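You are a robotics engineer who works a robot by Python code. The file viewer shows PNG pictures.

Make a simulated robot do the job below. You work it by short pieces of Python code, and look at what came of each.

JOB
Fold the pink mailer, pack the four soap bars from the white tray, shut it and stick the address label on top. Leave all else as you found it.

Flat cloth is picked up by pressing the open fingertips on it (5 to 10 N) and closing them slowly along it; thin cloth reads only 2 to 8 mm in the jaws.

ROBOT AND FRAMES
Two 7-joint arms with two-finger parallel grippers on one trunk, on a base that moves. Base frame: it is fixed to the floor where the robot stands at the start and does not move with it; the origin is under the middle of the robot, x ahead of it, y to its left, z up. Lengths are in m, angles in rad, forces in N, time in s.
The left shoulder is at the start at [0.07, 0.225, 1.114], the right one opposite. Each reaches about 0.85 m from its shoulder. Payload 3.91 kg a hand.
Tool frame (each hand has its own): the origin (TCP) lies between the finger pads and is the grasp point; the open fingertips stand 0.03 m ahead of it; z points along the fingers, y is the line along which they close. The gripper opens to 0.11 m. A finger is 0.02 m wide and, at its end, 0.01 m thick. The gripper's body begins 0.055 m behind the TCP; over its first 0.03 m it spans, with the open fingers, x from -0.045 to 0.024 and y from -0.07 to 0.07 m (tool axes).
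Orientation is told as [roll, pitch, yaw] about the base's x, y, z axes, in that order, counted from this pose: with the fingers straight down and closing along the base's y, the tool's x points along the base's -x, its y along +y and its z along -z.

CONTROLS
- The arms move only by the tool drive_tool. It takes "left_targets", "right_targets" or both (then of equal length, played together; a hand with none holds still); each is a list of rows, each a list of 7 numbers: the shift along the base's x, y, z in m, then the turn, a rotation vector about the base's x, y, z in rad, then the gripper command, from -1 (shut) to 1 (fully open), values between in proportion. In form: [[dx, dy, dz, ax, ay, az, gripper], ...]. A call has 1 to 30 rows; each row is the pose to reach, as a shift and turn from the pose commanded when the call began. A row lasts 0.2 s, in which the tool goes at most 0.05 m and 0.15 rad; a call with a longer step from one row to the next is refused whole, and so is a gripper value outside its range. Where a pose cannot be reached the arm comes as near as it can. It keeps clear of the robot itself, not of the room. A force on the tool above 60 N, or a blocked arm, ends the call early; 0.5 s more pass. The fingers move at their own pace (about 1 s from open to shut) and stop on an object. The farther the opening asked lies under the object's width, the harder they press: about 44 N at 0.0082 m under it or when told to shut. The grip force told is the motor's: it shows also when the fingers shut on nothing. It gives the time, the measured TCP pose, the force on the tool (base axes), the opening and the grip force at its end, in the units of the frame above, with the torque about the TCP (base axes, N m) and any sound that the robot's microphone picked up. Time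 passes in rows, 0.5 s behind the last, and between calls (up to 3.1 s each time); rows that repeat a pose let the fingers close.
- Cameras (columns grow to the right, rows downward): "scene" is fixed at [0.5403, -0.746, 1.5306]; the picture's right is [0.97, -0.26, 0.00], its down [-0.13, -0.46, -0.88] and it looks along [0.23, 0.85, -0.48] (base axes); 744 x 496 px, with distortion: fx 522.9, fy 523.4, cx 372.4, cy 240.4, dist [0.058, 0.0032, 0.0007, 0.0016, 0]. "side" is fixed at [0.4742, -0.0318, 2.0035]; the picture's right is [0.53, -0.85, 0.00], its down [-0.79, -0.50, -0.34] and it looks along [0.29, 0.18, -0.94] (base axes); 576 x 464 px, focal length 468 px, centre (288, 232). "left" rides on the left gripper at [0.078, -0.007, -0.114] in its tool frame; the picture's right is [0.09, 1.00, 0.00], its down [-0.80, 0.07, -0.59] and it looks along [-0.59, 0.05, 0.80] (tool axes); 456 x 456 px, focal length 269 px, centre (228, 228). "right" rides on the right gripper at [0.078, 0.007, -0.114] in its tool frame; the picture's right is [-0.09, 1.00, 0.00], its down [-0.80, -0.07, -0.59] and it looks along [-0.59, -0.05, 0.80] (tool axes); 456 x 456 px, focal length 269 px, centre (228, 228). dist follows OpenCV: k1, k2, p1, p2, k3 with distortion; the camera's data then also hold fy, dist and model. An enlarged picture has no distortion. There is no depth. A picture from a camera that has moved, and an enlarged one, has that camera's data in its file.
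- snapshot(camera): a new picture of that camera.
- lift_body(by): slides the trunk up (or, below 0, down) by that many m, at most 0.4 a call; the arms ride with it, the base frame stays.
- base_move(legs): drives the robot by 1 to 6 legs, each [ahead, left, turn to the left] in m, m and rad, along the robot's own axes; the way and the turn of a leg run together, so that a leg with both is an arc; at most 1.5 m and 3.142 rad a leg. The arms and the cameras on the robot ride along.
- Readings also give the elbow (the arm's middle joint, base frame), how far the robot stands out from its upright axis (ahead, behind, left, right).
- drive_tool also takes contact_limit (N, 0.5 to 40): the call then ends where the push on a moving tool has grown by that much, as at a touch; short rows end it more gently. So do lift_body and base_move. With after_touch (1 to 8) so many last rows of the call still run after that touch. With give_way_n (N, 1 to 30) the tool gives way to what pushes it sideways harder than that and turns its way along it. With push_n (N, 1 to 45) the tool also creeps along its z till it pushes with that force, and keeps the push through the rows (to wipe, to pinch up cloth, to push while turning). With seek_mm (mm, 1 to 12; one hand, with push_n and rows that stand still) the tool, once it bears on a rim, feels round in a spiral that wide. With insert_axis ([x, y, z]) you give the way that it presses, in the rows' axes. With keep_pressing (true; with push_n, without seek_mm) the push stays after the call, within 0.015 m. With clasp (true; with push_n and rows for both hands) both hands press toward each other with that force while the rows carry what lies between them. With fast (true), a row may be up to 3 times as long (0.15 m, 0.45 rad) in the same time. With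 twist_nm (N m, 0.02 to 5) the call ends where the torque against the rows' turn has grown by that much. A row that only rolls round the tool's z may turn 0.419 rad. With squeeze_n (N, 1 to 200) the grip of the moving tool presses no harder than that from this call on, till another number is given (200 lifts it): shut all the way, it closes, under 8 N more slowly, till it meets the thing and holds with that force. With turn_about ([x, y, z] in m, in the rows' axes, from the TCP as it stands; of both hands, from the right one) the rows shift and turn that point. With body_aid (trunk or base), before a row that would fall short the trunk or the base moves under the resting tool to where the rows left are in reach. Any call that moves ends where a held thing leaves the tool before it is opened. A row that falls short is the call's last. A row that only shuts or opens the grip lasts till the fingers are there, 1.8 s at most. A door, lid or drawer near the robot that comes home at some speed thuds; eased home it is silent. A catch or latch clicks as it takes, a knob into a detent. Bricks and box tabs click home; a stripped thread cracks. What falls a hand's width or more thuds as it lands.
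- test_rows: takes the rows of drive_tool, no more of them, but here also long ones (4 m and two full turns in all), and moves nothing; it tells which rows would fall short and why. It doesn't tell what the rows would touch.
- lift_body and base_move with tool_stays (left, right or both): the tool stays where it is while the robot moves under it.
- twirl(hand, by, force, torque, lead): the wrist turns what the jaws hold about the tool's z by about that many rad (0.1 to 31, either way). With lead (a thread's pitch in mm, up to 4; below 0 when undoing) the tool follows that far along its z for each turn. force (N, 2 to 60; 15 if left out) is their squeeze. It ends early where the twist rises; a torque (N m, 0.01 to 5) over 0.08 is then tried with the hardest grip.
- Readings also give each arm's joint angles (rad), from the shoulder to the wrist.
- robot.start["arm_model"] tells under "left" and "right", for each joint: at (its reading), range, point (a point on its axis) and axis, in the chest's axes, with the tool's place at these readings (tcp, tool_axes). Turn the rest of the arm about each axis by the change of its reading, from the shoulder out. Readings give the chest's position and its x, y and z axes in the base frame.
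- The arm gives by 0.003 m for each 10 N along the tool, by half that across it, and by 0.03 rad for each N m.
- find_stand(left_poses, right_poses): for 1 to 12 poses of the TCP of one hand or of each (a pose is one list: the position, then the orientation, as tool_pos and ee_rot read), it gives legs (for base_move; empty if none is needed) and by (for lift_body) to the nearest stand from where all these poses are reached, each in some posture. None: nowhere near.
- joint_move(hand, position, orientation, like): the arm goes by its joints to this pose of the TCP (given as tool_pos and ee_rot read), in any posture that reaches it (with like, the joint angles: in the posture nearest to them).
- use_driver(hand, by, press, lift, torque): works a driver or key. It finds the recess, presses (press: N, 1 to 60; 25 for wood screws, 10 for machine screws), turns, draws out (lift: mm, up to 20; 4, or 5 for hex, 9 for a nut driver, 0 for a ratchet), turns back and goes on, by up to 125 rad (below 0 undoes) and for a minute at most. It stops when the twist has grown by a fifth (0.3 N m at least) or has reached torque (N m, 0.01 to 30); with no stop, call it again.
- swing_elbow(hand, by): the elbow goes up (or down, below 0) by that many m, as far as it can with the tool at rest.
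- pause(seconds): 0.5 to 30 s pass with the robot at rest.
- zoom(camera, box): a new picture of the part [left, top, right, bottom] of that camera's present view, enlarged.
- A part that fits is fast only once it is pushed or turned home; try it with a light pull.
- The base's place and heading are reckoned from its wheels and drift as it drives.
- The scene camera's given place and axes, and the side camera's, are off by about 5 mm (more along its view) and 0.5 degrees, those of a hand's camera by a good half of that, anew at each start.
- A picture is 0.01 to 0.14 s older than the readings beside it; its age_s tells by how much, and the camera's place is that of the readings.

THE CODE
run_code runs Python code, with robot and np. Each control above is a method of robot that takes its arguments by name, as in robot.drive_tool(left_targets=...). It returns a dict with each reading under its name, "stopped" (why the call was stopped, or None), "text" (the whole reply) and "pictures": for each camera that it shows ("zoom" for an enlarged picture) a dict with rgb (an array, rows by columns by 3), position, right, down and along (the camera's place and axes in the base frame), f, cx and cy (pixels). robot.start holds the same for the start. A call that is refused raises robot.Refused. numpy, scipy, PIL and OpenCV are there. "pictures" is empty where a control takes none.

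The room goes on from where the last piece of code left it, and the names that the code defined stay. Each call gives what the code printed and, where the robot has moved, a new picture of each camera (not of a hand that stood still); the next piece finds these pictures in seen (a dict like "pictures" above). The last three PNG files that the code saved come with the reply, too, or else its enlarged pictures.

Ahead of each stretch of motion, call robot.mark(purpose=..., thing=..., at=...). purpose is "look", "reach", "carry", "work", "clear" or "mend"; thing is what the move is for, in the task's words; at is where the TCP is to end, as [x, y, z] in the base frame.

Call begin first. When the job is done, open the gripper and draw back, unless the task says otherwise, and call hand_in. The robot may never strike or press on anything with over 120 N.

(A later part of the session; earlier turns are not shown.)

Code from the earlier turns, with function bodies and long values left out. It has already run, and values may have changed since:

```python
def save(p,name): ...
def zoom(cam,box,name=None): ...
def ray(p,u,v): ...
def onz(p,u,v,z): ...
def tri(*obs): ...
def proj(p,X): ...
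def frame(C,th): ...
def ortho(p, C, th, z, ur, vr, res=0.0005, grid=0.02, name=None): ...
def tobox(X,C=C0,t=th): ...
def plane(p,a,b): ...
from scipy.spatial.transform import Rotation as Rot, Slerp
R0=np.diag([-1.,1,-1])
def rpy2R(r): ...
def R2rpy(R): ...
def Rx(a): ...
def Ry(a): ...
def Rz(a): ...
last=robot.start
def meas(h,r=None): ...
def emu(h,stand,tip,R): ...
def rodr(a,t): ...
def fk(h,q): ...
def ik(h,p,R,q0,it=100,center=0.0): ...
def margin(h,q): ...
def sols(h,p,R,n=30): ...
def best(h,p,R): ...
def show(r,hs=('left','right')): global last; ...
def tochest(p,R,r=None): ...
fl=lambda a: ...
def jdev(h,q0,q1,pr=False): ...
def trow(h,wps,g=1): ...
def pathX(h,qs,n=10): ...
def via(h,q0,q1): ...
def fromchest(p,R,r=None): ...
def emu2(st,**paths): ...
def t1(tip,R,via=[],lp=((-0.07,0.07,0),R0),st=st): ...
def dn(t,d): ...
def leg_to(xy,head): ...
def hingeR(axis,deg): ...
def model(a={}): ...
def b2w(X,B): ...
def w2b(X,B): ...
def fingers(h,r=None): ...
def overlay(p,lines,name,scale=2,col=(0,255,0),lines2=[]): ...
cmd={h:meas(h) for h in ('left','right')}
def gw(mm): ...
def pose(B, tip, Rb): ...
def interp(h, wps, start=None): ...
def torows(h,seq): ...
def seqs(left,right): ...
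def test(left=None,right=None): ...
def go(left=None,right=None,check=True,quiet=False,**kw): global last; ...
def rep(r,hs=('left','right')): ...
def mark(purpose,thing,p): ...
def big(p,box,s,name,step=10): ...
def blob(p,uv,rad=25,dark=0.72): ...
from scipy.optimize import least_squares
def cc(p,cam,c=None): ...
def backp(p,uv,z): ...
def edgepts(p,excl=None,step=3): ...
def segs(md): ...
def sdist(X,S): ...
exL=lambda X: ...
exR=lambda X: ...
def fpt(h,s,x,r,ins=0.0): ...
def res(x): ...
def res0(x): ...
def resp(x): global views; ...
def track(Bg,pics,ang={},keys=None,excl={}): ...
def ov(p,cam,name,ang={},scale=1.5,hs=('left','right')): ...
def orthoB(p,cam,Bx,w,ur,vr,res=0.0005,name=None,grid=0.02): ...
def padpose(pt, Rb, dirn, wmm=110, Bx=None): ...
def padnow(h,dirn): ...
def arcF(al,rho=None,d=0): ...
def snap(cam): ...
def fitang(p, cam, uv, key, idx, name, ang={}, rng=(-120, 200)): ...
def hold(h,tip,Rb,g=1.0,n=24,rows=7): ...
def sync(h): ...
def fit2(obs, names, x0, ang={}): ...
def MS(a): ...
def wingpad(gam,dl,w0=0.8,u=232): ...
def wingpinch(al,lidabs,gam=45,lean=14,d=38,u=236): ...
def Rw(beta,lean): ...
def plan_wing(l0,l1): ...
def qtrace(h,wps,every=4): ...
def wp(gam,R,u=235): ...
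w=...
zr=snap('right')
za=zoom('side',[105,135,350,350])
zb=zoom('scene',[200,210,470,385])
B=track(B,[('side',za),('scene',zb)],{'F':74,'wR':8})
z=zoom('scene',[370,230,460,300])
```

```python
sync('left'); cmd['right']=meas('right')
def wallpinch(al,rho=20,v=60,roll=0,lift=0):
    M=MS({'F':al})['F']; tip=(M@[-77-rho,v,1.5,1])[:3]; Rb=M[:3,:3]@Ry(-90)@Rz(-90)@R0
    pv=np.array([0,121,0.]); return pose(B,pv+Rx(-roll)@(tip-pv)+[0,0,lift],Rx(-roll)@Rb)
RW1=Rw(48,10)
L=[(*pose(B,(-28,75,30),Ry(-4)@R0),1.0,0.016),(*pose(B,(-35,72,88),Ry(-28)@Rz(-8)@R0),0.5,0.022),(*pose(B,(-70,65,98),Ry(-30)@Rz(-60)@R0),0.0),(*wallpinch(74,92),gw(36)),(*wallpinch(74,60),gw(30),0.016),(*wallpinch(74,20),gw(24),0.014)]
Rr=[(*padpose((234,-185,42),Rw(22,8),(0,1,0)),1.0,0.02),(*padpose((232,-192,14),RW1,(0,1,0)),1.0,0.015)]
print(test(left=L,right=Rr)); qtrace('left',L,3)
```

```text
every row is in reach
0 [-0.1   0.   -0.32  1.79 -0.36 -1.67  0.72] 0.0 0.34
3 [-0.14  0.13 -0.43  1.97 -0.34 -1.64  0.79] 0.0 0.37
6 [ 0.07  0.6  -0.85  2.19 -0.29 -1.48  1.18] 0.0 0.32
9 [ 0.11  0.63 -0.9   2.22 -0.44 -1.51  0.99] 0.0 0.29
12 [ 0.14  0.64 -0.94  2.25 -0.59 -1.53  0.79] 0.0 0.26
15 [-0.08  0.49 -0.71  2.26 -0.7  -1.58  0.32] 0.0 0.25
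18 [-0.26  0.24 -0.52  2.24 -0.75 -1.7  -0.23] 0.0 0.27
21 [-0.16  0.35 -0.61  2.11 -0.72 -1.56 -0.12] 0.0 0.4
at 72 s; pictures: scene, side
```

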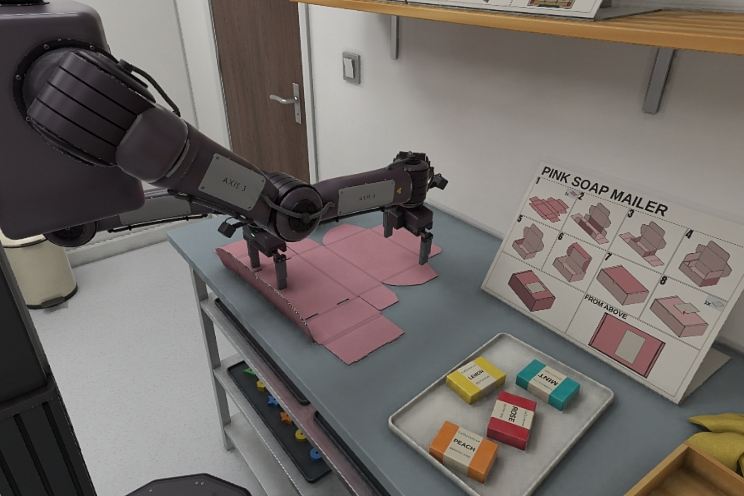

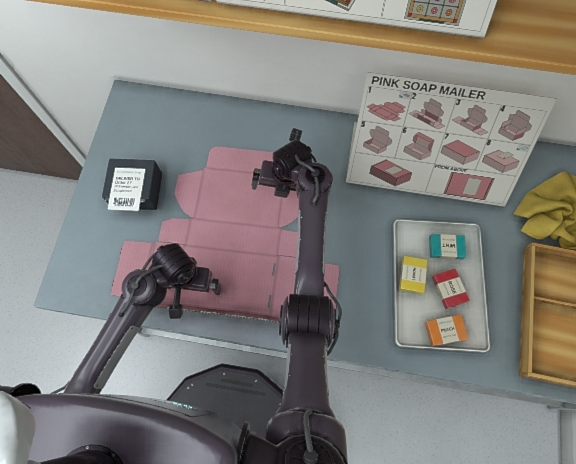

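```python
mark('reach','front wall of the mailer',wallpinch(74,20)[0])
r=go(left=L,right=Rr)
ov(snap('left'),'left','a.png',{'F':74},hs=['left'],scale=2)
r=go(left=[(*wallpinch(74,20),-1.0)],squeeze_n=35)
za=zoom('side',[105,135,350,350]); zb=zoom('scene',[200,210,470,385])
B=track(B,[('side',za),('scene',zb)],{'F':74}); ov(zb,'scene','b.png',{'F':74})
```

```text
t=78.7 stopped: None
  left tip [-85.2  61.8  16.3] rpy [ 15.8   0.3 -90. ] F [-0.1  0.3 -0.6] T [-0.04 -0.    0.  ] w 0.024 g 0.0 q [-0.1   0.46 -0.76  2.06 -0.43 -1.48 -0.24]
  right tip [ 234.  -155.9   52.3] rpy [-48.9   6.4 172. ] F [ 0.6 -0.3 -0.2] T [-0.01 -0.02  0.  ] w 0.1098 g 0.1 q [ 0.94  0.12  0.75  0.18 -0.85 -1.19 -2.83]
  > left joints allow a turn about the tool's z of: [3.665, -4.887]
  > right joints allow a turn about the tool's z of: [6.283, 0.0]
  > stops so far: 1, the hardest at 73 N
t=79.6 stopped: None
  left tip [-84.4  61.4  18.3] rpy [ 16.2   0.2 -89.7] F [-0.3  1.7  3.5] T [0.   0.01 0.02] w 0.0025 g 43.6 q [-0.08  0.47 -0.78  2.06 -0.42 -1.48 -0.22]
  right tip [ 233.9 -155.7   52.2] rpy [-48.7   6.5 172.2] F [-0.  -0.1 -0.3] T [ 0.05 -0.01  0.  ] w 0.1098 g 0.1 q [ 0.94  0.12  0.75  0.18 -0.84 -1.19 -2.83]
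  > left joints allow a turn about the tool's z of: [3.665, -4.887]
  > stops so far: 1, the hardest at 73 N
B rel start [-49.6  -2. ] turn 3.06 n 903
at 80 s; pictures: scene, right, left, side, a.png, b.png
```

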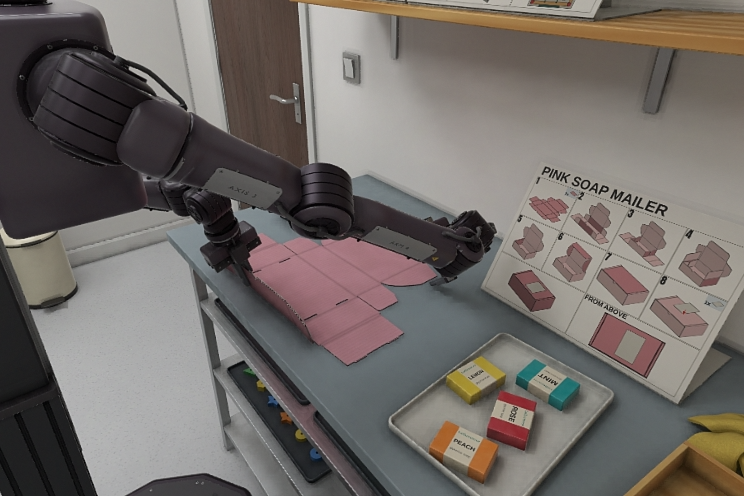

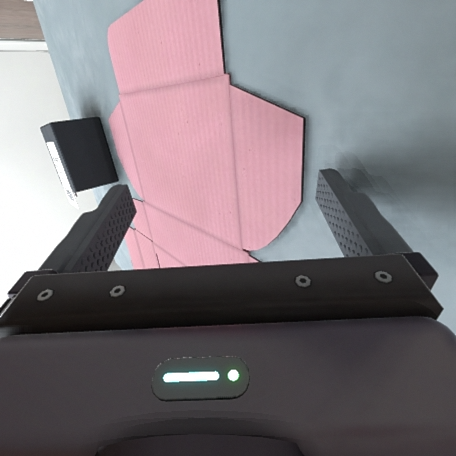

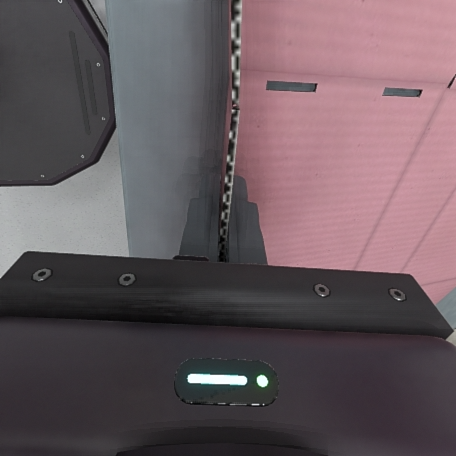

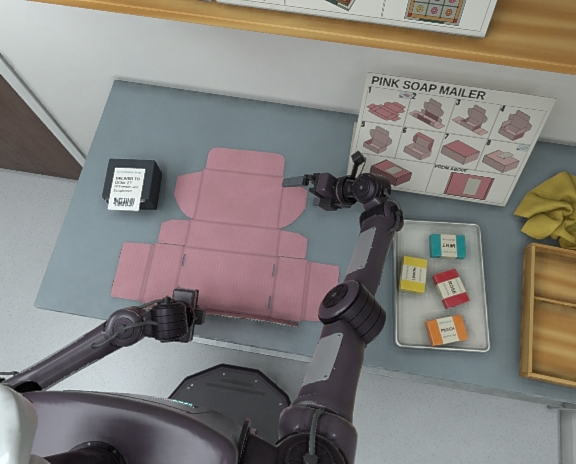

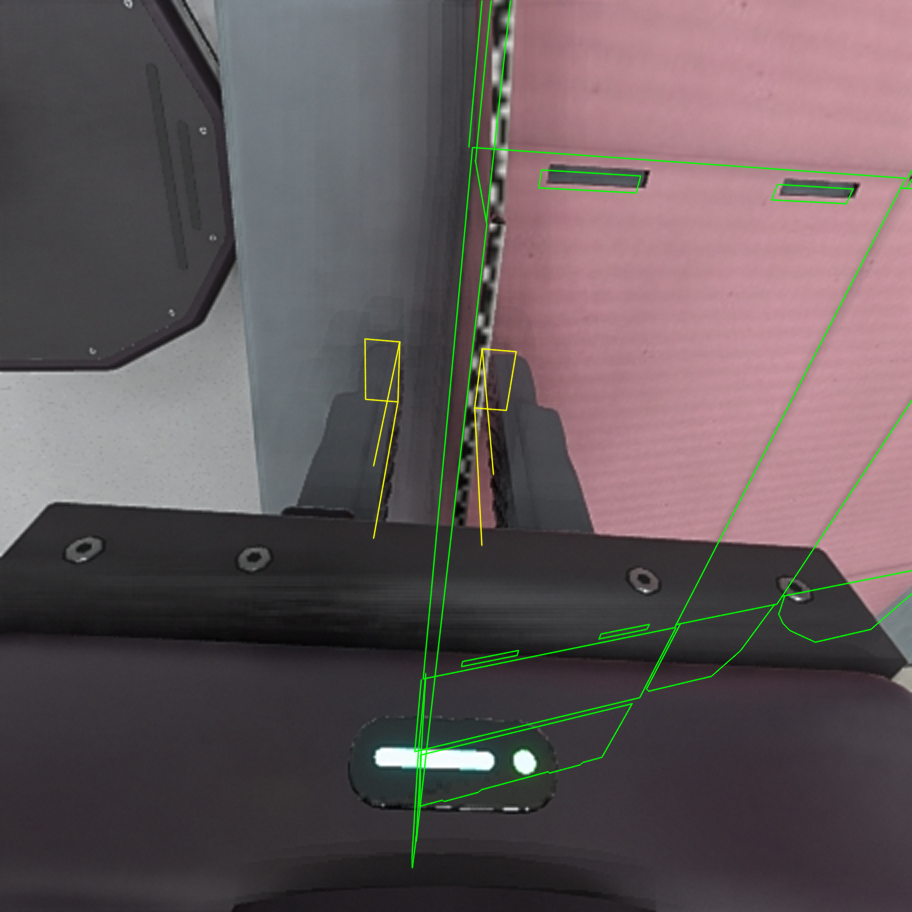

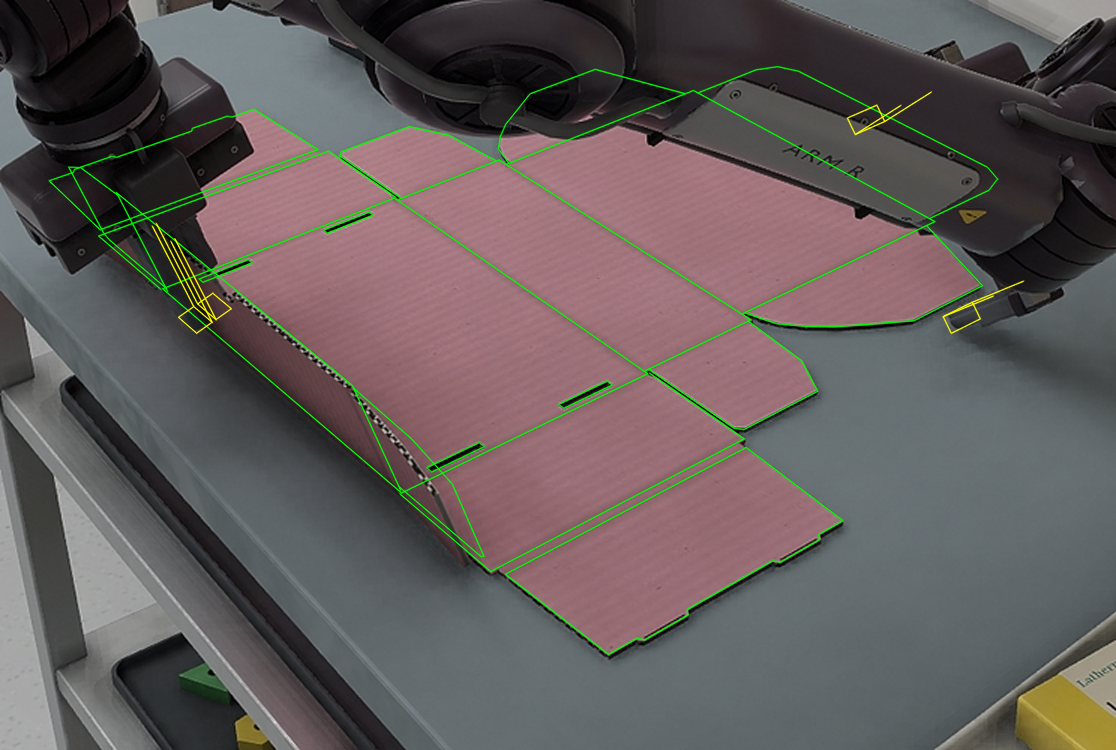

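```python
def xf(pR,Rm,pv=(0,0,0),sh=(0,0,0)):
    # turn a tool pose rigidly by Rm (box axes) about the point pv (box mm), then shift by sh (box mm)
    Q=Rz(np.degrees(B[2])); Rw_=Q@Rm@Q.T; c=b2w(np.array(pv,float),B)[0]
    return c+Rw_@(pR[0]-c)+Q@np.array(sh,float)/1000,Rw_@pR[1]
HL=cmd['left']
mark('work','pink mailer',xf(HL,Rx(-6),(0,121,0),(0,0,5))[0])
r=go(left=[(*xf(HL,Rx(-6*s),(0,121,0),(0,0,5*min(1,s*1.3))),-1.0) for s in (0.15,0.45,0.75,0.95,1)])
z=zoom('scene',[290,220,470,370],'a.png'); zr=snap('right'); save(zr,'b.png')
w=[(*padpose((232,-150,15),RW1,(0,1,0)),1.0,0.014),(*padpose((232,-140,18),RW1,(0,1,0)),1.0,0.01)]
print(test(right=w+[(*wingpinch(0,0,42,10),-1.0)]+[(*wingpinch(a,l,42,10),-1.0) for a,l in ((30,25),(60,45),(90,58),(120,66),(143,72),(100,62),(65,38))]))
```

```text
t=80.8 stopped: None
  left tip [-82.6  64.3  30. ] rpy [ 16.2  -5.5 -90.4] F [-0.5  0.2 -0.2] T [ 0.14  0.01 -0.02] w 0.0024 g 44.3 q [-0.22  0.44 -0.61  2.12 -0.47 -1.39 -0.3 ]
  right tip [ 236.  -156.9   52.4] rpy [-48.8   6.4 171.8] F [ 0.4  0.4 -0.7] T [ 0.04 -0.02  0.  ] w 0.1098 g 0.1 q [ 0.94  0.12  0.75  0.18 -0.84 -1.19 -2.83]
  > left joints allow a turn about the tool's z of: [4.887, -4.363]
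  > stops so far: 1, the hardest at 73 N
right hand would fall short: row 8 (row 8: joint 7 at its end (1 is at the shoulder); short by 0.01 m and 0.0 rad; another posture of the arm reaches the last pose; with body_aid the robot looks for a place from which the rows are in reach)
at 81 s; pictures: scene, left, side, a.png, b.png
```

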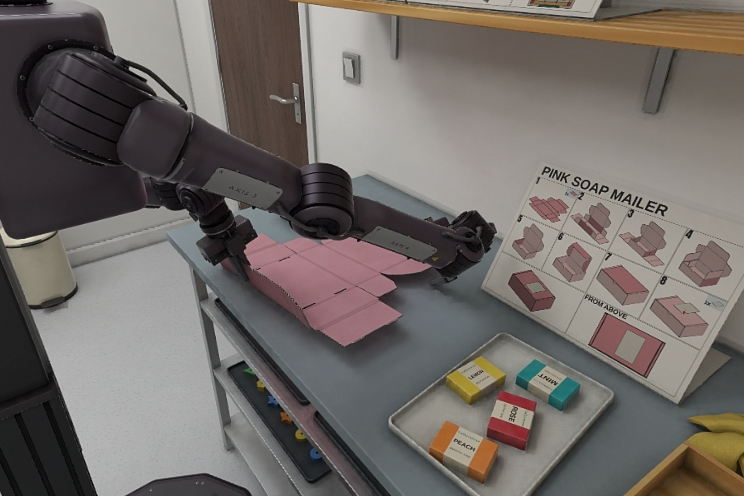

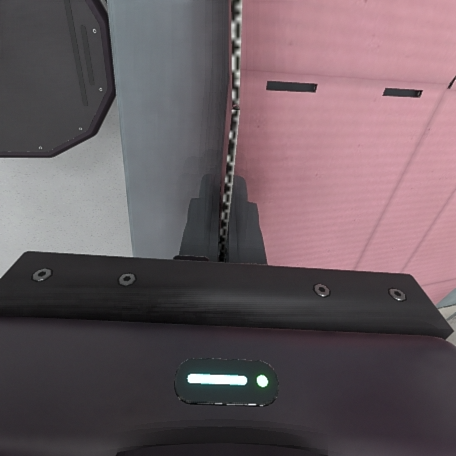

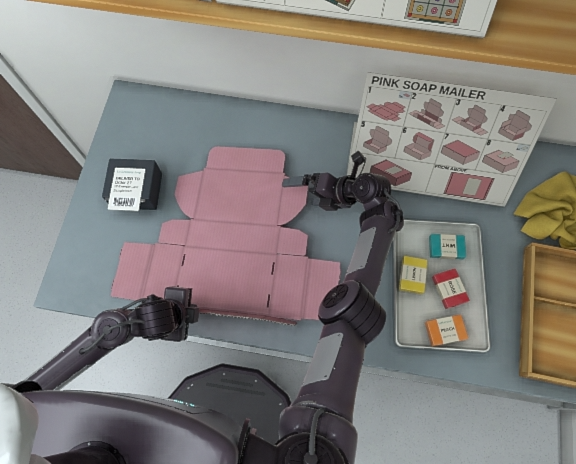

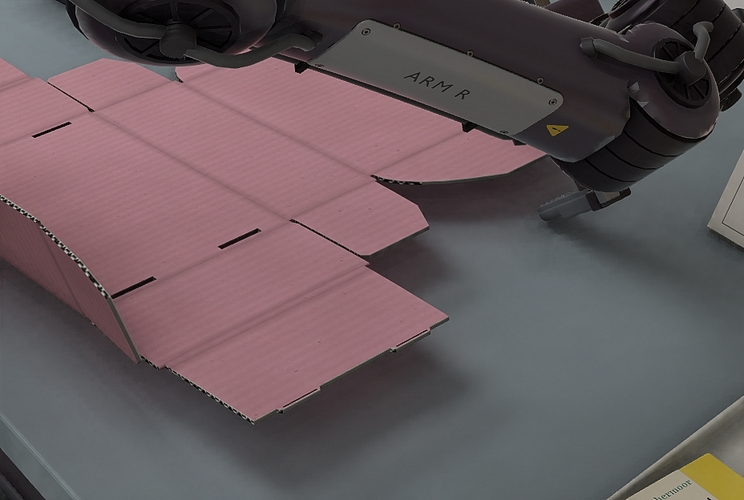

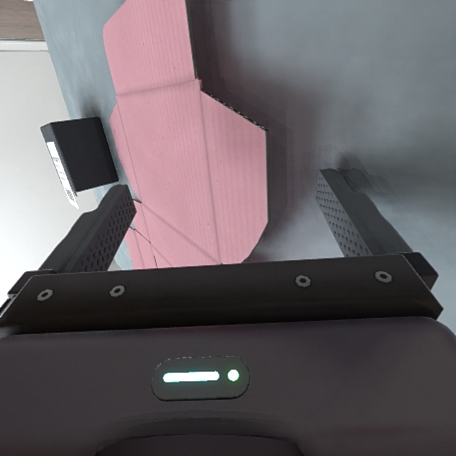

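```python
for lean,gam,u in ((14,42,232),(18,42,232),(14,48,232),(6,42,226),(22,42,236)):
    Rr_=Rw(90-gam,lean)
    w=[(*padpose((u,-150,15),Rr_,(0,1,0)),1.0,0.014),(*padpose((u,-140,18),Rr_,(0,1,0)),1.0,0.01)]
    print(lean,gam,u,test(right=w+[(*wingpinch(0,0,gam,lean,u=u),-1.0)]+[(*wingpinch(a,l,gam,lean,u=u),-1.0) for a,l in ((30,20),(60,38),(90,52),(120,62),(143,68),(100,58),(65,38))])[:170])
print(fit2([(zr,'right','wR',5,np.array((267,130))),(zr,'right','wR',4,np.array((268,221)))],['wR'],[25],{'face':3}))
```

```text
14 42 232 every row is in reach
18 42 232 every row is in reach
14 48 232 every row is in reach
6 42 226 right hand would fall short: row 8 (row 8: joint 7 at its end (1 is at the shoulder); short by 0.021 m and 0.0 rad; another posture of the arm reaches the last pose; with
22 42 236 every row is in reach
({'wR': np.float64(22.6)}, array([ -2.2,  -7.9,  -0.9, -10.7]))
at 81 s; pictures: scene, side
```

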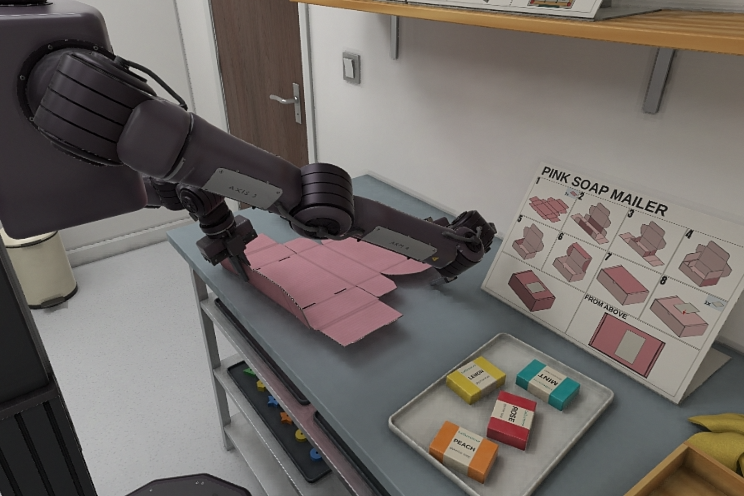

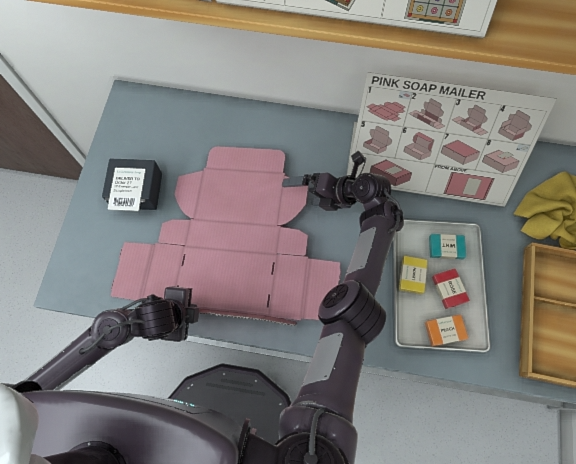

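```python
RW2=Rw(48,15)
mark('reach',"lid's right wing",wingpinch(0,0,42,15,u=238)[0])
r=go(right=[(*padpose((238,-160,16),RW2,(0,1,0)),1.0,0.014),(*padpose((238,-146,20),RW2,(0,1,0)),1.0,0.01),(*padpose((238,-139.7,25.8),RW2,(0,1,0)),1.0,0.01)],quiet=True)
Ls=[(*xf(HL,Rx(-6*s),(0,121,0),(0,0,5*min(1,s*1.3))),-1.0) for s in (0.85,0.55,0.25,0.05,0)]
Ws=[110,100,86,72,58,44,30,18,8,3,3]
Rs=[(*padpose((238,-139.7,25.8),RW2,(0,1,0),wmm=wm),gw(g)) for wm,g in zip([110,110,110]+Ws,[110,110]+Ws[:-2]+[4,3,0])]
r=go(left=Ls,right=Rs,squeeze_n=35)
ov(snap('right'),'right','a.png',{'F':74,'wR':42},hs=['right'],scale=2)
za=zoom('side',[105,135,350,350]); ov(za,'side','b.png',{'F':74,'wR':42},hs=['right'],scale=2)
```

```text
t=86.6 stopped: None
  left tip [-81.6  60.5  18.1] rpy [ 16.2   0.1 -90.6] F [ 1.5 -1.1  2.3] T [-0.07 -0.13 -0.04] w 0.0024 g 44.2 q [-0.08  0.47 -0.78  2.06 -0.43 -1.47 -0.23]
  right tip [ 240.  -137.    24.5] rpy [-49.3   9.6 168.5] F [-2.3  2.6 -0.1] T [ 0.19  0.04 -0.08] w 0.002 g 44.0 q [ 0.86  0.06  0.73  0.26 -0.81 -1.07 -2.87]
  > left joints allow a turn about the tool's z of: [3.665, -4.887]
  > right joints allow a turn about the tool's z of: [6.283, 0.0]
  > stops so far: 1, the hardest at 73 N
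at 87 s; pictures: scene, right, left, side, a.png, b.png
```

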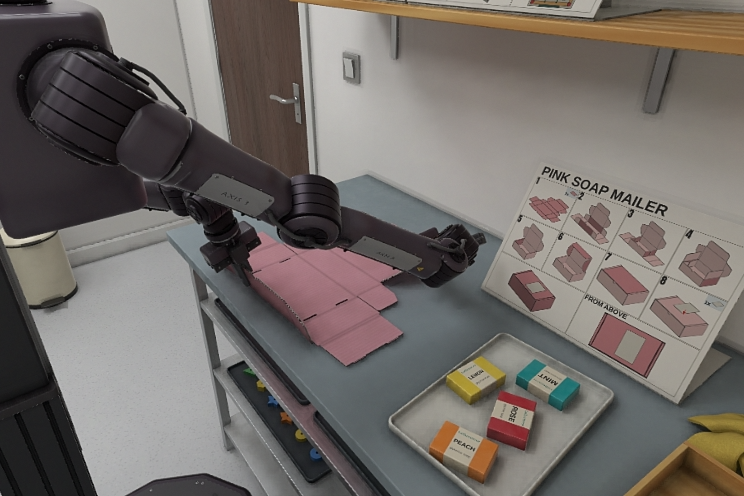

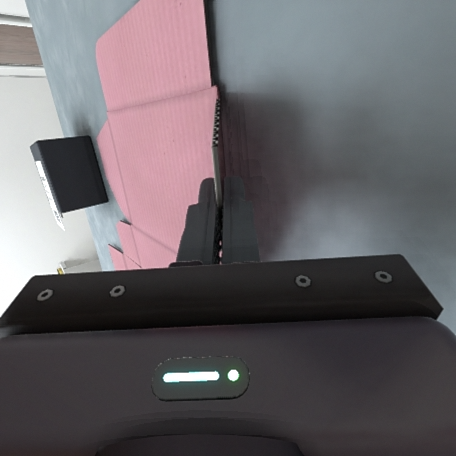

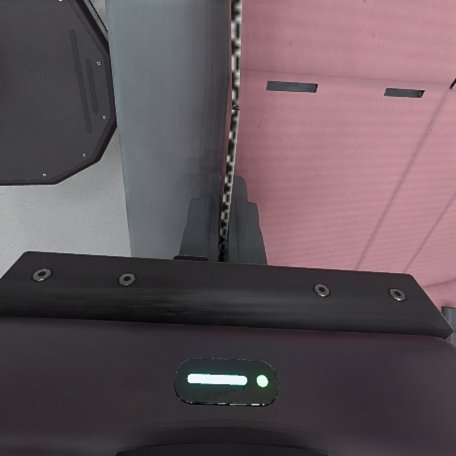

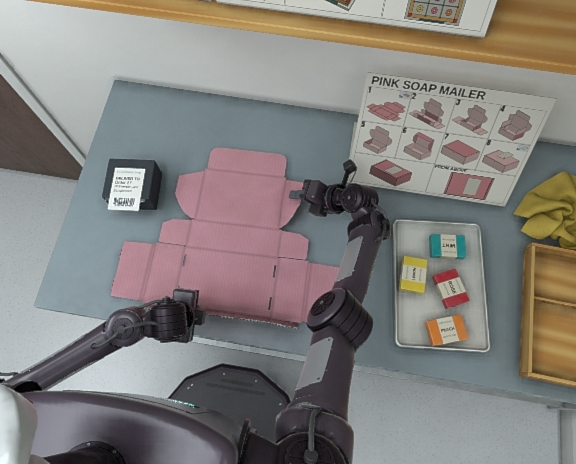

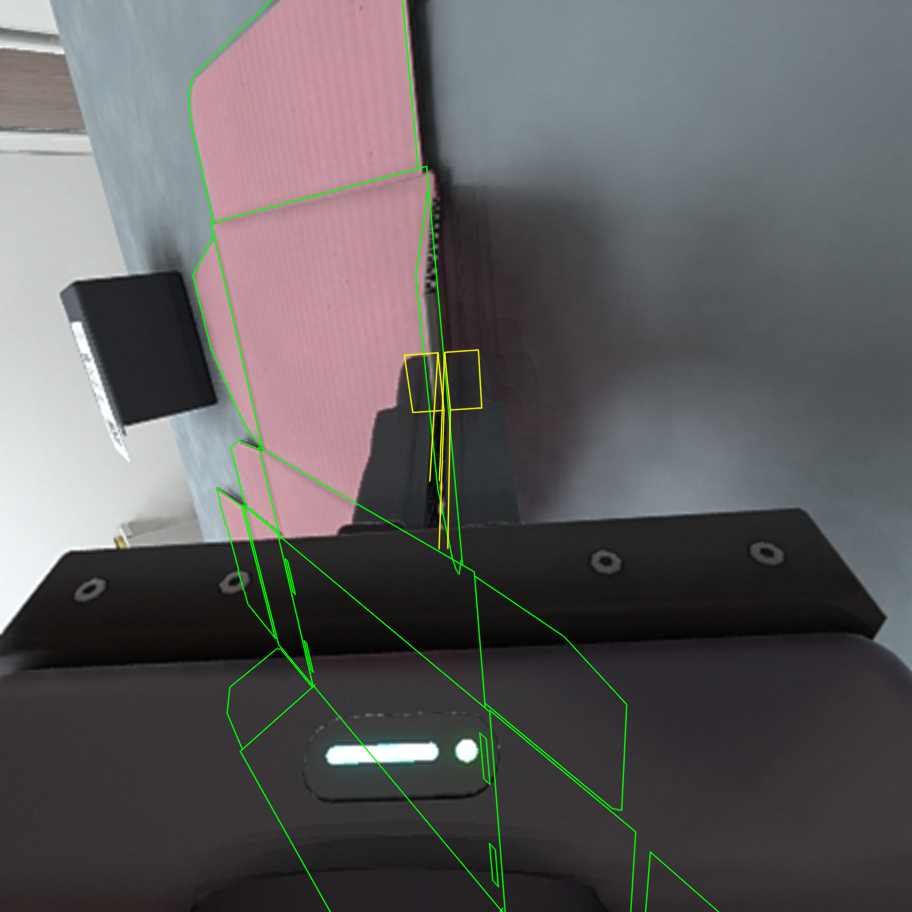

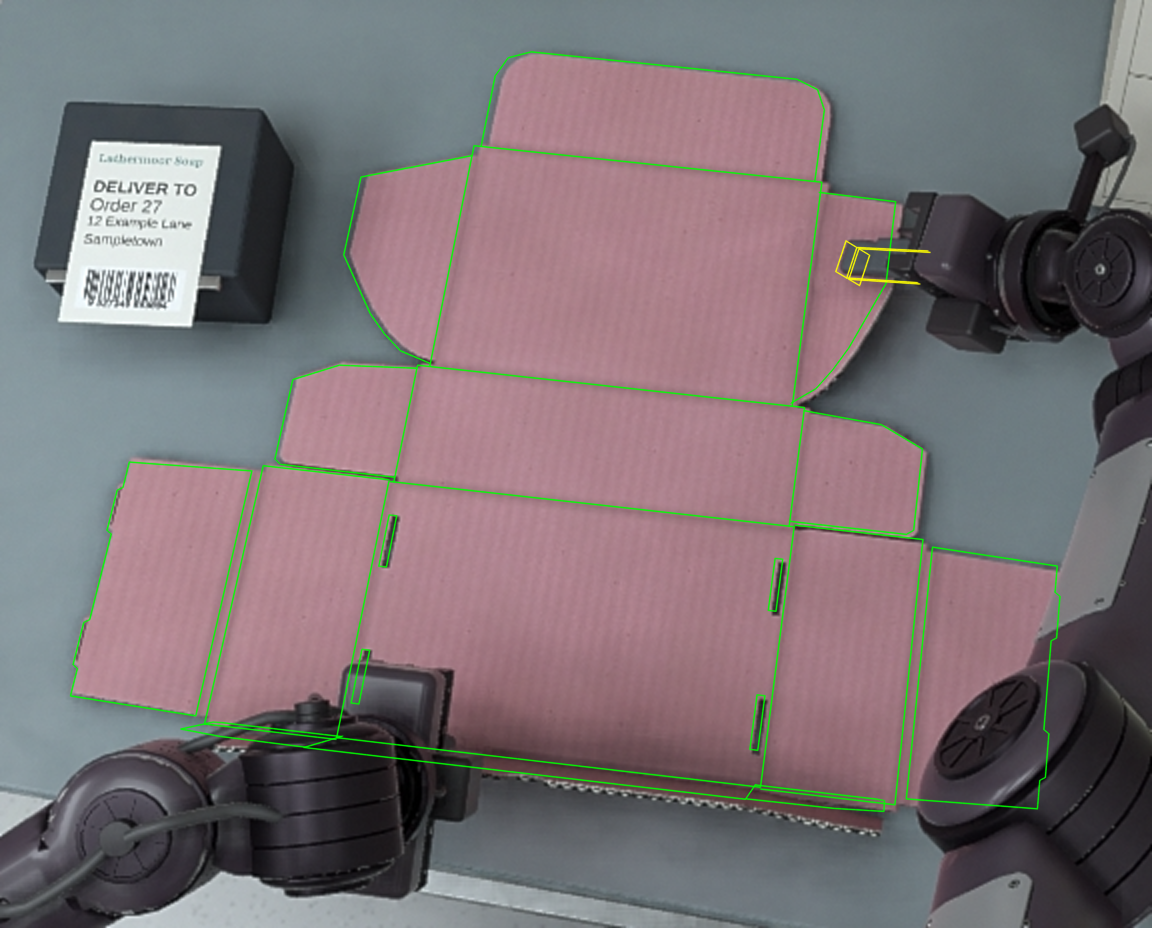

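```python
B=track(B,[('side',za)],{'F':74,'wR':42})
HR=cmd['right']
def lidpose(al,lidabs,H=None,extra=1.0):
    H=H or HR; M=MS({'B':al,'lid':lidabs-al})['lid']; a=np.radians(al)
    return xf(H,M[:3,:3],(0,0,0),M[:3,3]+extra*min(1,al/40)*np.array([np.cos(a)*0.5,0,np.sin(a)]))
path=[(2,1.5),(6,4.5),(12,9),(19,14),(27,20),(35,26),(43,31),(51,36),(59,41),(67,45),(75,49),(83,52),(90,54)]
mark('work','back wall of the mailer',lidpose(143,68)[0])
r=go(right=[(*lidpose(a,l),-1.0) for a,l in path])
z=zoom('scene',[200,170,440,380]); ov(z,'scene','a.png',{'F':74,'wR':42,'B':90,'lid':-36},hs=['right'],scale=1.3)
```

```text
B rel start [-50.2  -3.3] turn 2.49 n 418
t=89.5 stopped: None
  left tip [-87.2  62.4  18.4] rpy [ 15.4   0.1 -91.1] F [-7.9  5.9  6.9] T [-0.23  0.26 -0.5 ] w 0.0024 g 43.6 q [-0.11  0.45 -0.74  2.06 -0.44 -1.47 -0.26]
  right tip [ 112.3 -137.   166.6] rpy [-69.3  64.3 154.6] F [ 8.8 -4.7  1.3] T [-0.18 -1.07 -0.37] w 0.0021 g 43.9 q [-0.02 -0.04  0.44  1.67 -1.29 -0.2  -2.67]
  > right joints allow a turn about the tool's z of: [5.585, -1.047]
  > stops so far: 1, the hardest at 73 N
at 90 s; pictures: scene, right, left, side, a.png
```

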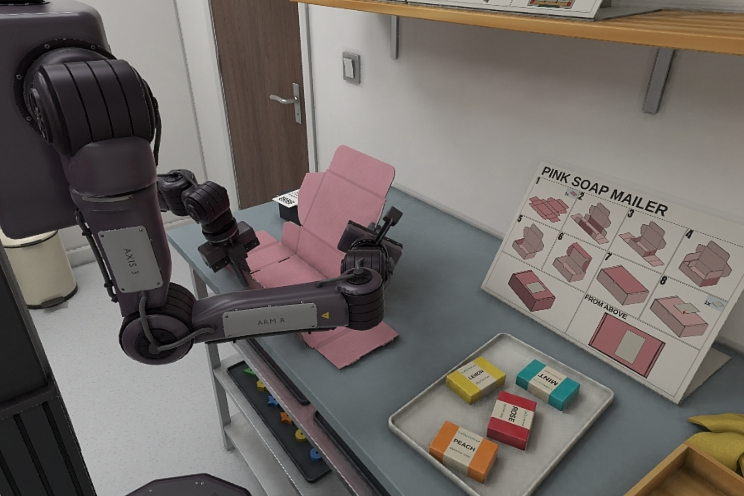

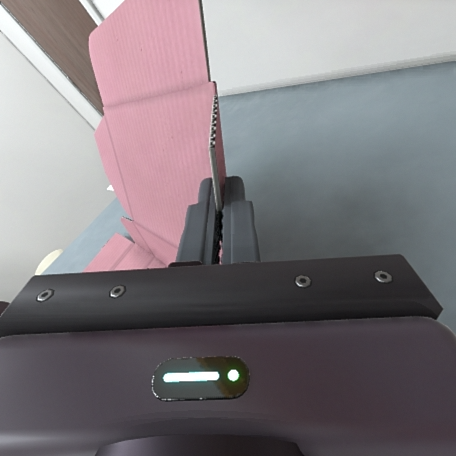

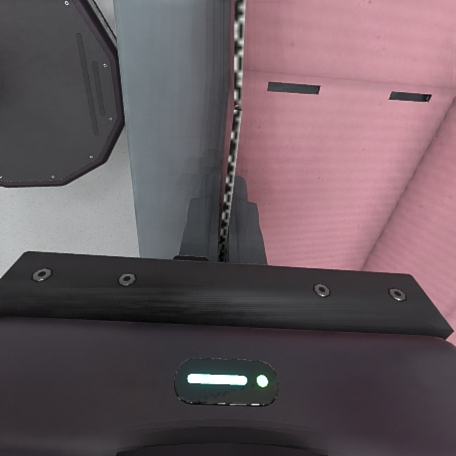

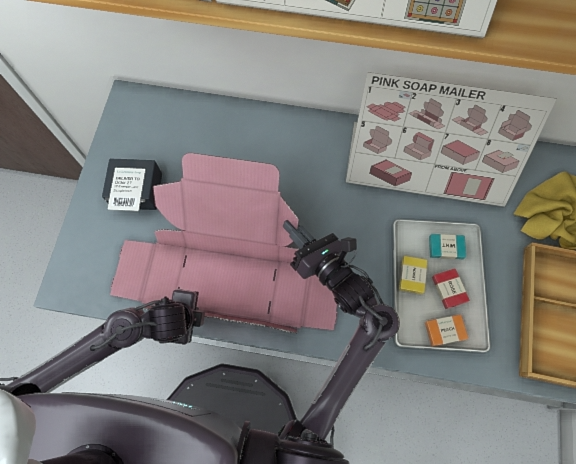

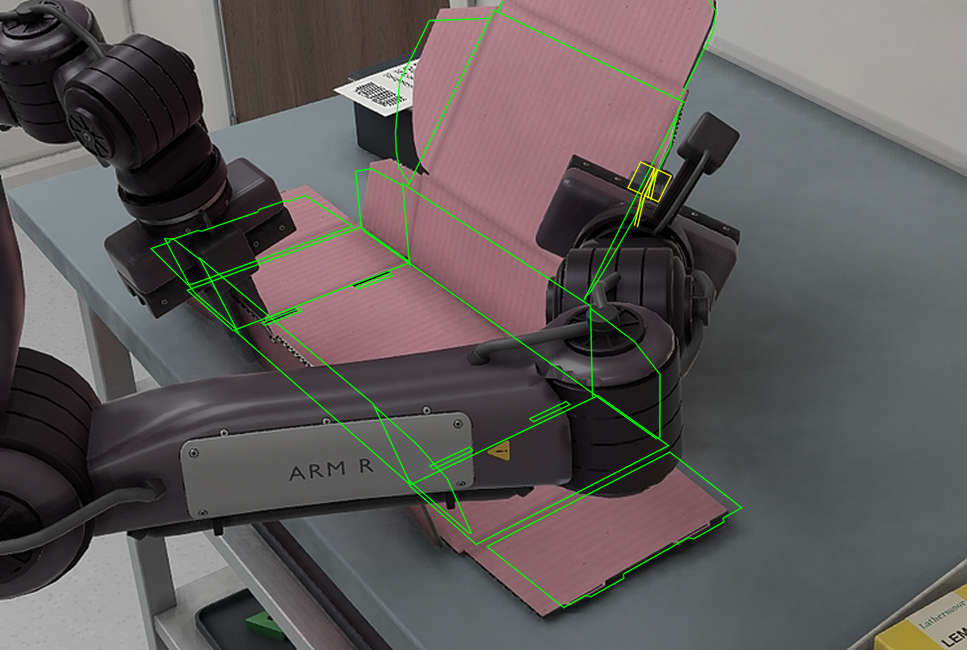

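```python
path=[(96,57),(103,61),(110,65),(117,69),(123,72),(129,75),(134,77)]
LH=[(*xf(HL,Rz(0.45*i),(-80,60,0),(0,0,0)),-1.0) for i in range(1,8)]
r=go(right=[(*lidpose(a,l,extra=0),-1.0) for a,l in path],left=LH,contact_limit=14)
z=zoom('scene',[200,170,440,380]); ov(z,'scene','a.png',{'F':74,'wR':42,'B':134,'lid':-57},hs=['right'],scale=1.3)
za=zoom('side',[105,135,350,350]); ov(za,'side','b.png',{'F':74,'wR':42,'B':134,'lid':-57},hs=['right'],scale=2)
```

```text
t=93.7 stopped: stopped in row 7 (right hand): the force on the tool changed by as much as was asked; the commanded pose now lies on the row's line, as far along as the tool got
  left tip [-88.2  60.5  18.9] rpy [ 14.9   0.5 -90.6] F [-3.6  2.4  3.4] T [ 0.23  0.11 -0.58] w 0.0025 g 44.0 q [-0.12  0.44 -0.74  2.06 -0.44 -1.49 -0.26]
  right tip [  32.6 -136.5  163.5] rpy [-129.3   80.2   97.3] F [ 4.5 -2.7  1.6] T [-0.2  -0.62 -0.15] w 0.002 g 43.9 q [-0.32  0.11  0.31  1.71 -1.13  0.34 -3.04]
  > left joints allow a turn about the tool's z of: [3.665, -4.712]
  > right joints allow a turn about the tool's z of: [6.109, 0.0]
  > stops so far: 1, the hardest at 73 N
  > stopped in row 7 (right hand): the force on the tool changed by as much as was asked; the commanded pose now lies on the row's line, as far along as the tool got
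at 94 s; pictures: scene, right, side, a.png, b.png
```

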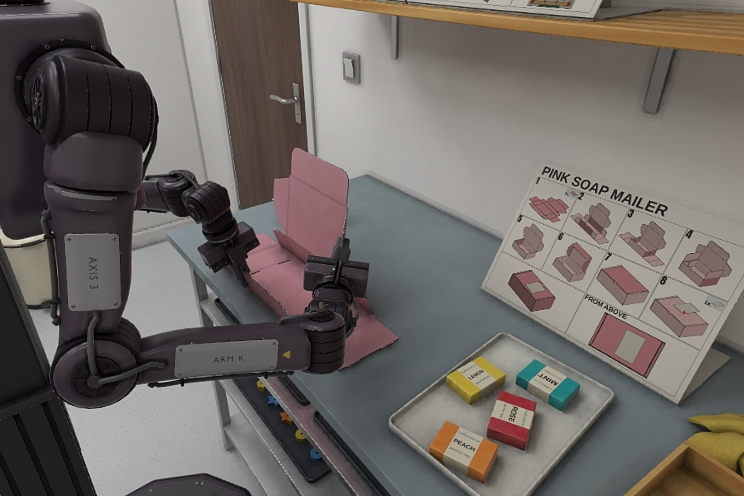

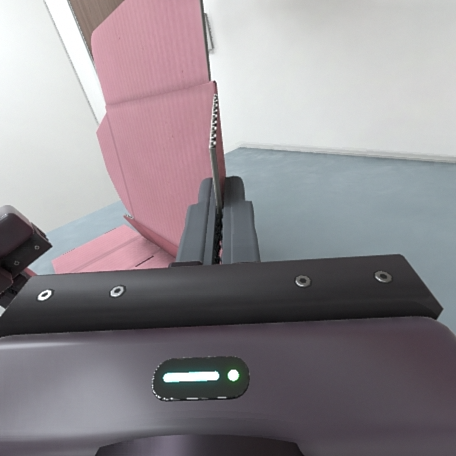

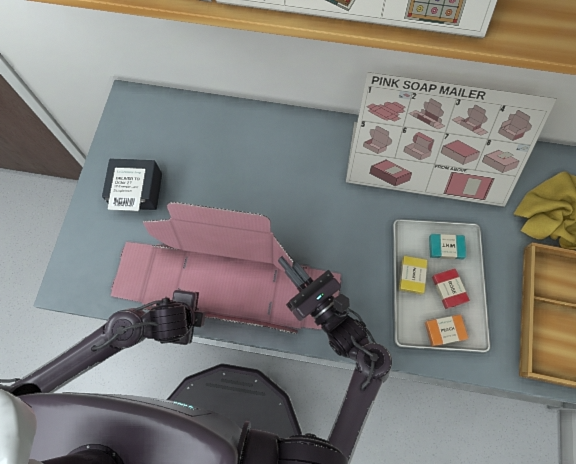

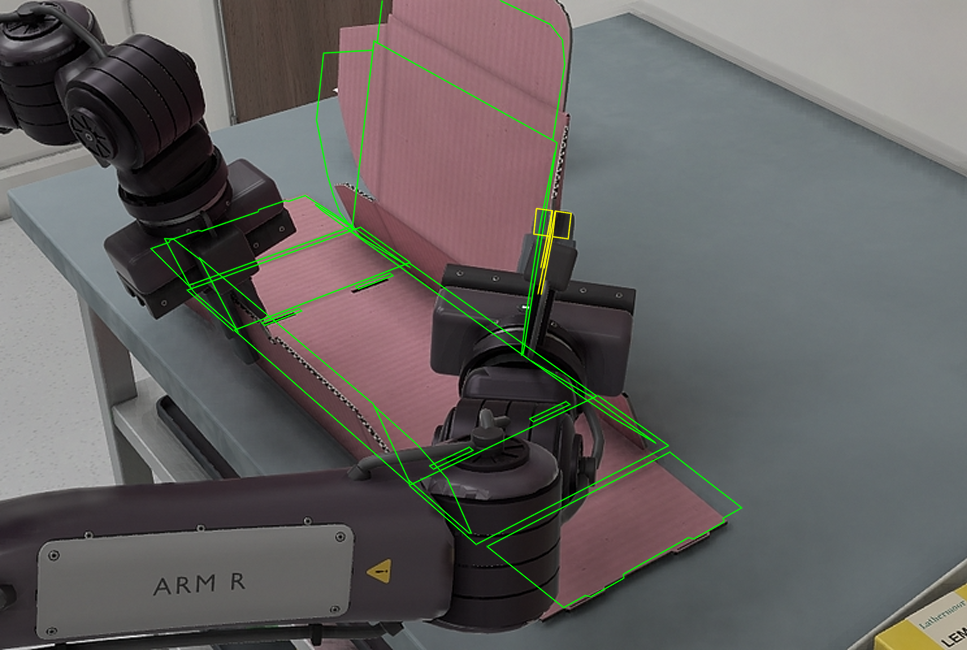

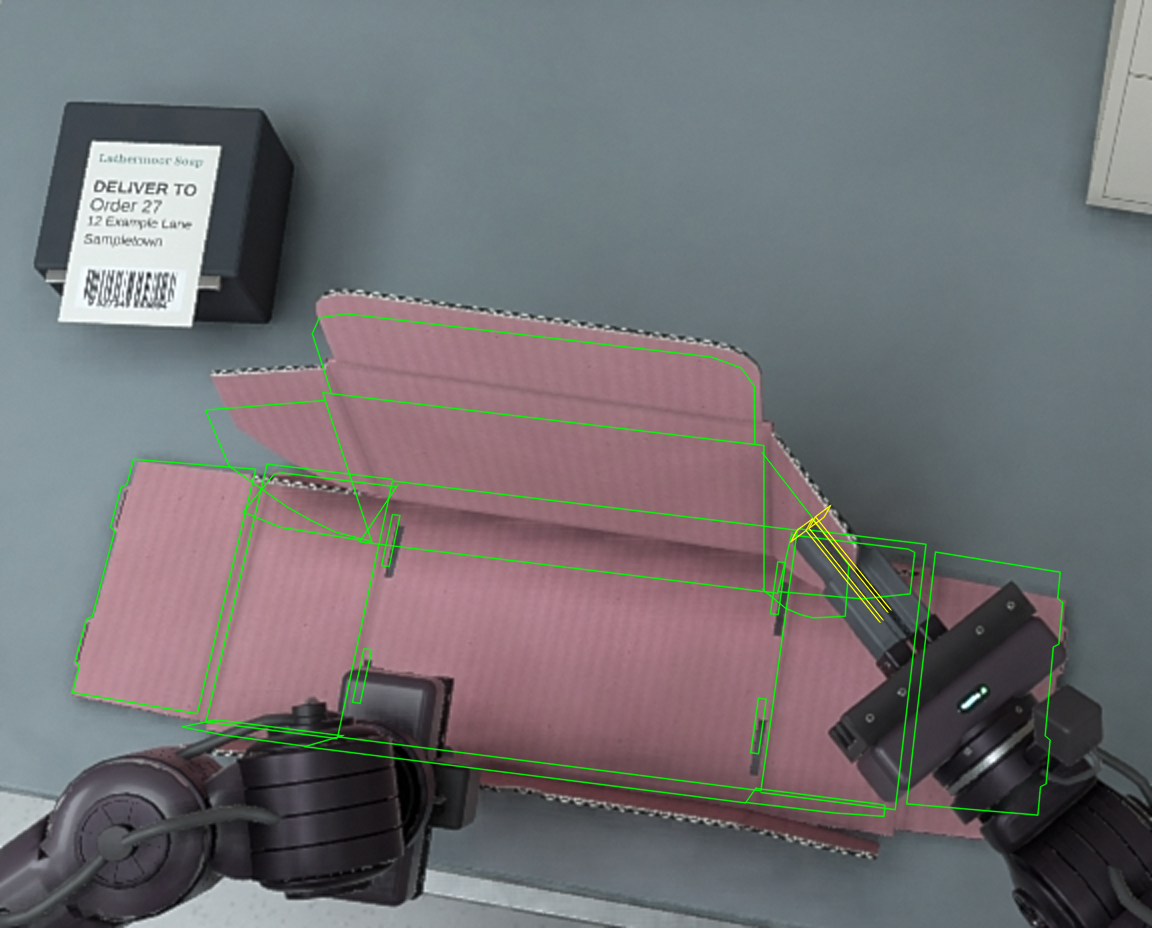

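```python
zb=zoom('scene',[200,210,470,385])
Bg=B.copy(); pv=b2w(np.array([-77,200.,0]),B)[0]; d=np.radians(-2.0); c,s=np.cos(d),np.sin(d); Bg[:2]=pv[:2]+np.array([[c,-s],[s,c]])@(B[:2]-pv[:2]); Bg[2]+=d
Bold=B.copy(); B=track(Bg,[('side',za),('scene',zb)],{'F':74,'B':112})
# grip of the wing in the lid's frame (from the flat state)
Q=Rz(np.degrees(Bold[2])); GL=(w2b(HR[0],Bold),Q.T@HR[1])
def lidhand(al,lidabs):
    M=MS({'B':al,'lid':lidabs-al})['lid']; return b2w(M[:3,:3]@GL[0]+M[:3,3],B)[0],Rz(np.degrees(B[2]))@M[:3,:3]@GL[1]
pm,Rm=meas('right')
o=least_squares(lambda x:np.r_[(lidhand(*x)[0]-pm)*1000,100*Rot.from_matrix(lidhand(*x)[1]@Rm.T).as_rotvec()],[112,76]); print(o.x,o.fun.round(1)); rep(last)
ov(za,'side','b.png',{'F':74,'wR':42,'B':o.x[0],'lid':o.x[1]-o.x[0]},hs=['right'],scale=2)
ov(zb,'scene','a.png',{'F':74,'wR':42,'B':o.x[0],'lid':o.x[1]-o.x[0]},hs=['right'],scale=1.3)
for la in (76,70,66):
    print(la,test(right=[(*lidhand(a,l),-1.0) for a,l in ((118,(76+la)/2),(125,la),(133,la))])[:200])
```

```text
B rel start [-59.   -5.6] turn 0.93 n 435
[108.7182  78.5328] [ 0.4 -1.1  0.1  1.2  0.5 -2.1]
t=93.7 stopped: stopped in row 7 (right hand): the force on the tool changed by as much as was asked; the commanded pose now lies on the row's line, as far along as the tool got
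  left tip [-81.   60.3  18.9] rpy [ 14.9   0.5 -89. ] F [-3.7  2.3  3.4] T [ 0.23  0.12 -0.58] w 0.0025 g 44.0 q [-0.12  0.44 -0.74  2.06 -0.44 -1.49 -0.26]
  right tip [  45.1 -133.4  163.5] rpy [-129.3   80.2   98.8] F [ 4.6 -2.5  1.6] T [-0.19 -0.63 -0.15] w 0.002 g 43.9 q [-0.32  0.11  0.31  1.71 -1.13  0.34 -3.04]
  > left joints allow a turn about the tool's z of: [3.665, -4.712]
  > right joints allow a turn about the tool's z of: [6.109, 0.0]
  > stops so far: 1, the hardest at 73 N
  > stopped in row 7 (right hand): the force on the tool changed by as much as was asked; the commanded pose now lies on the row's line, as far along as the tool got
76 every row is in reach
70 every row is in reach
66 every row is in reach
at 94 s; pictures: scene, side, b.png, a.png
```

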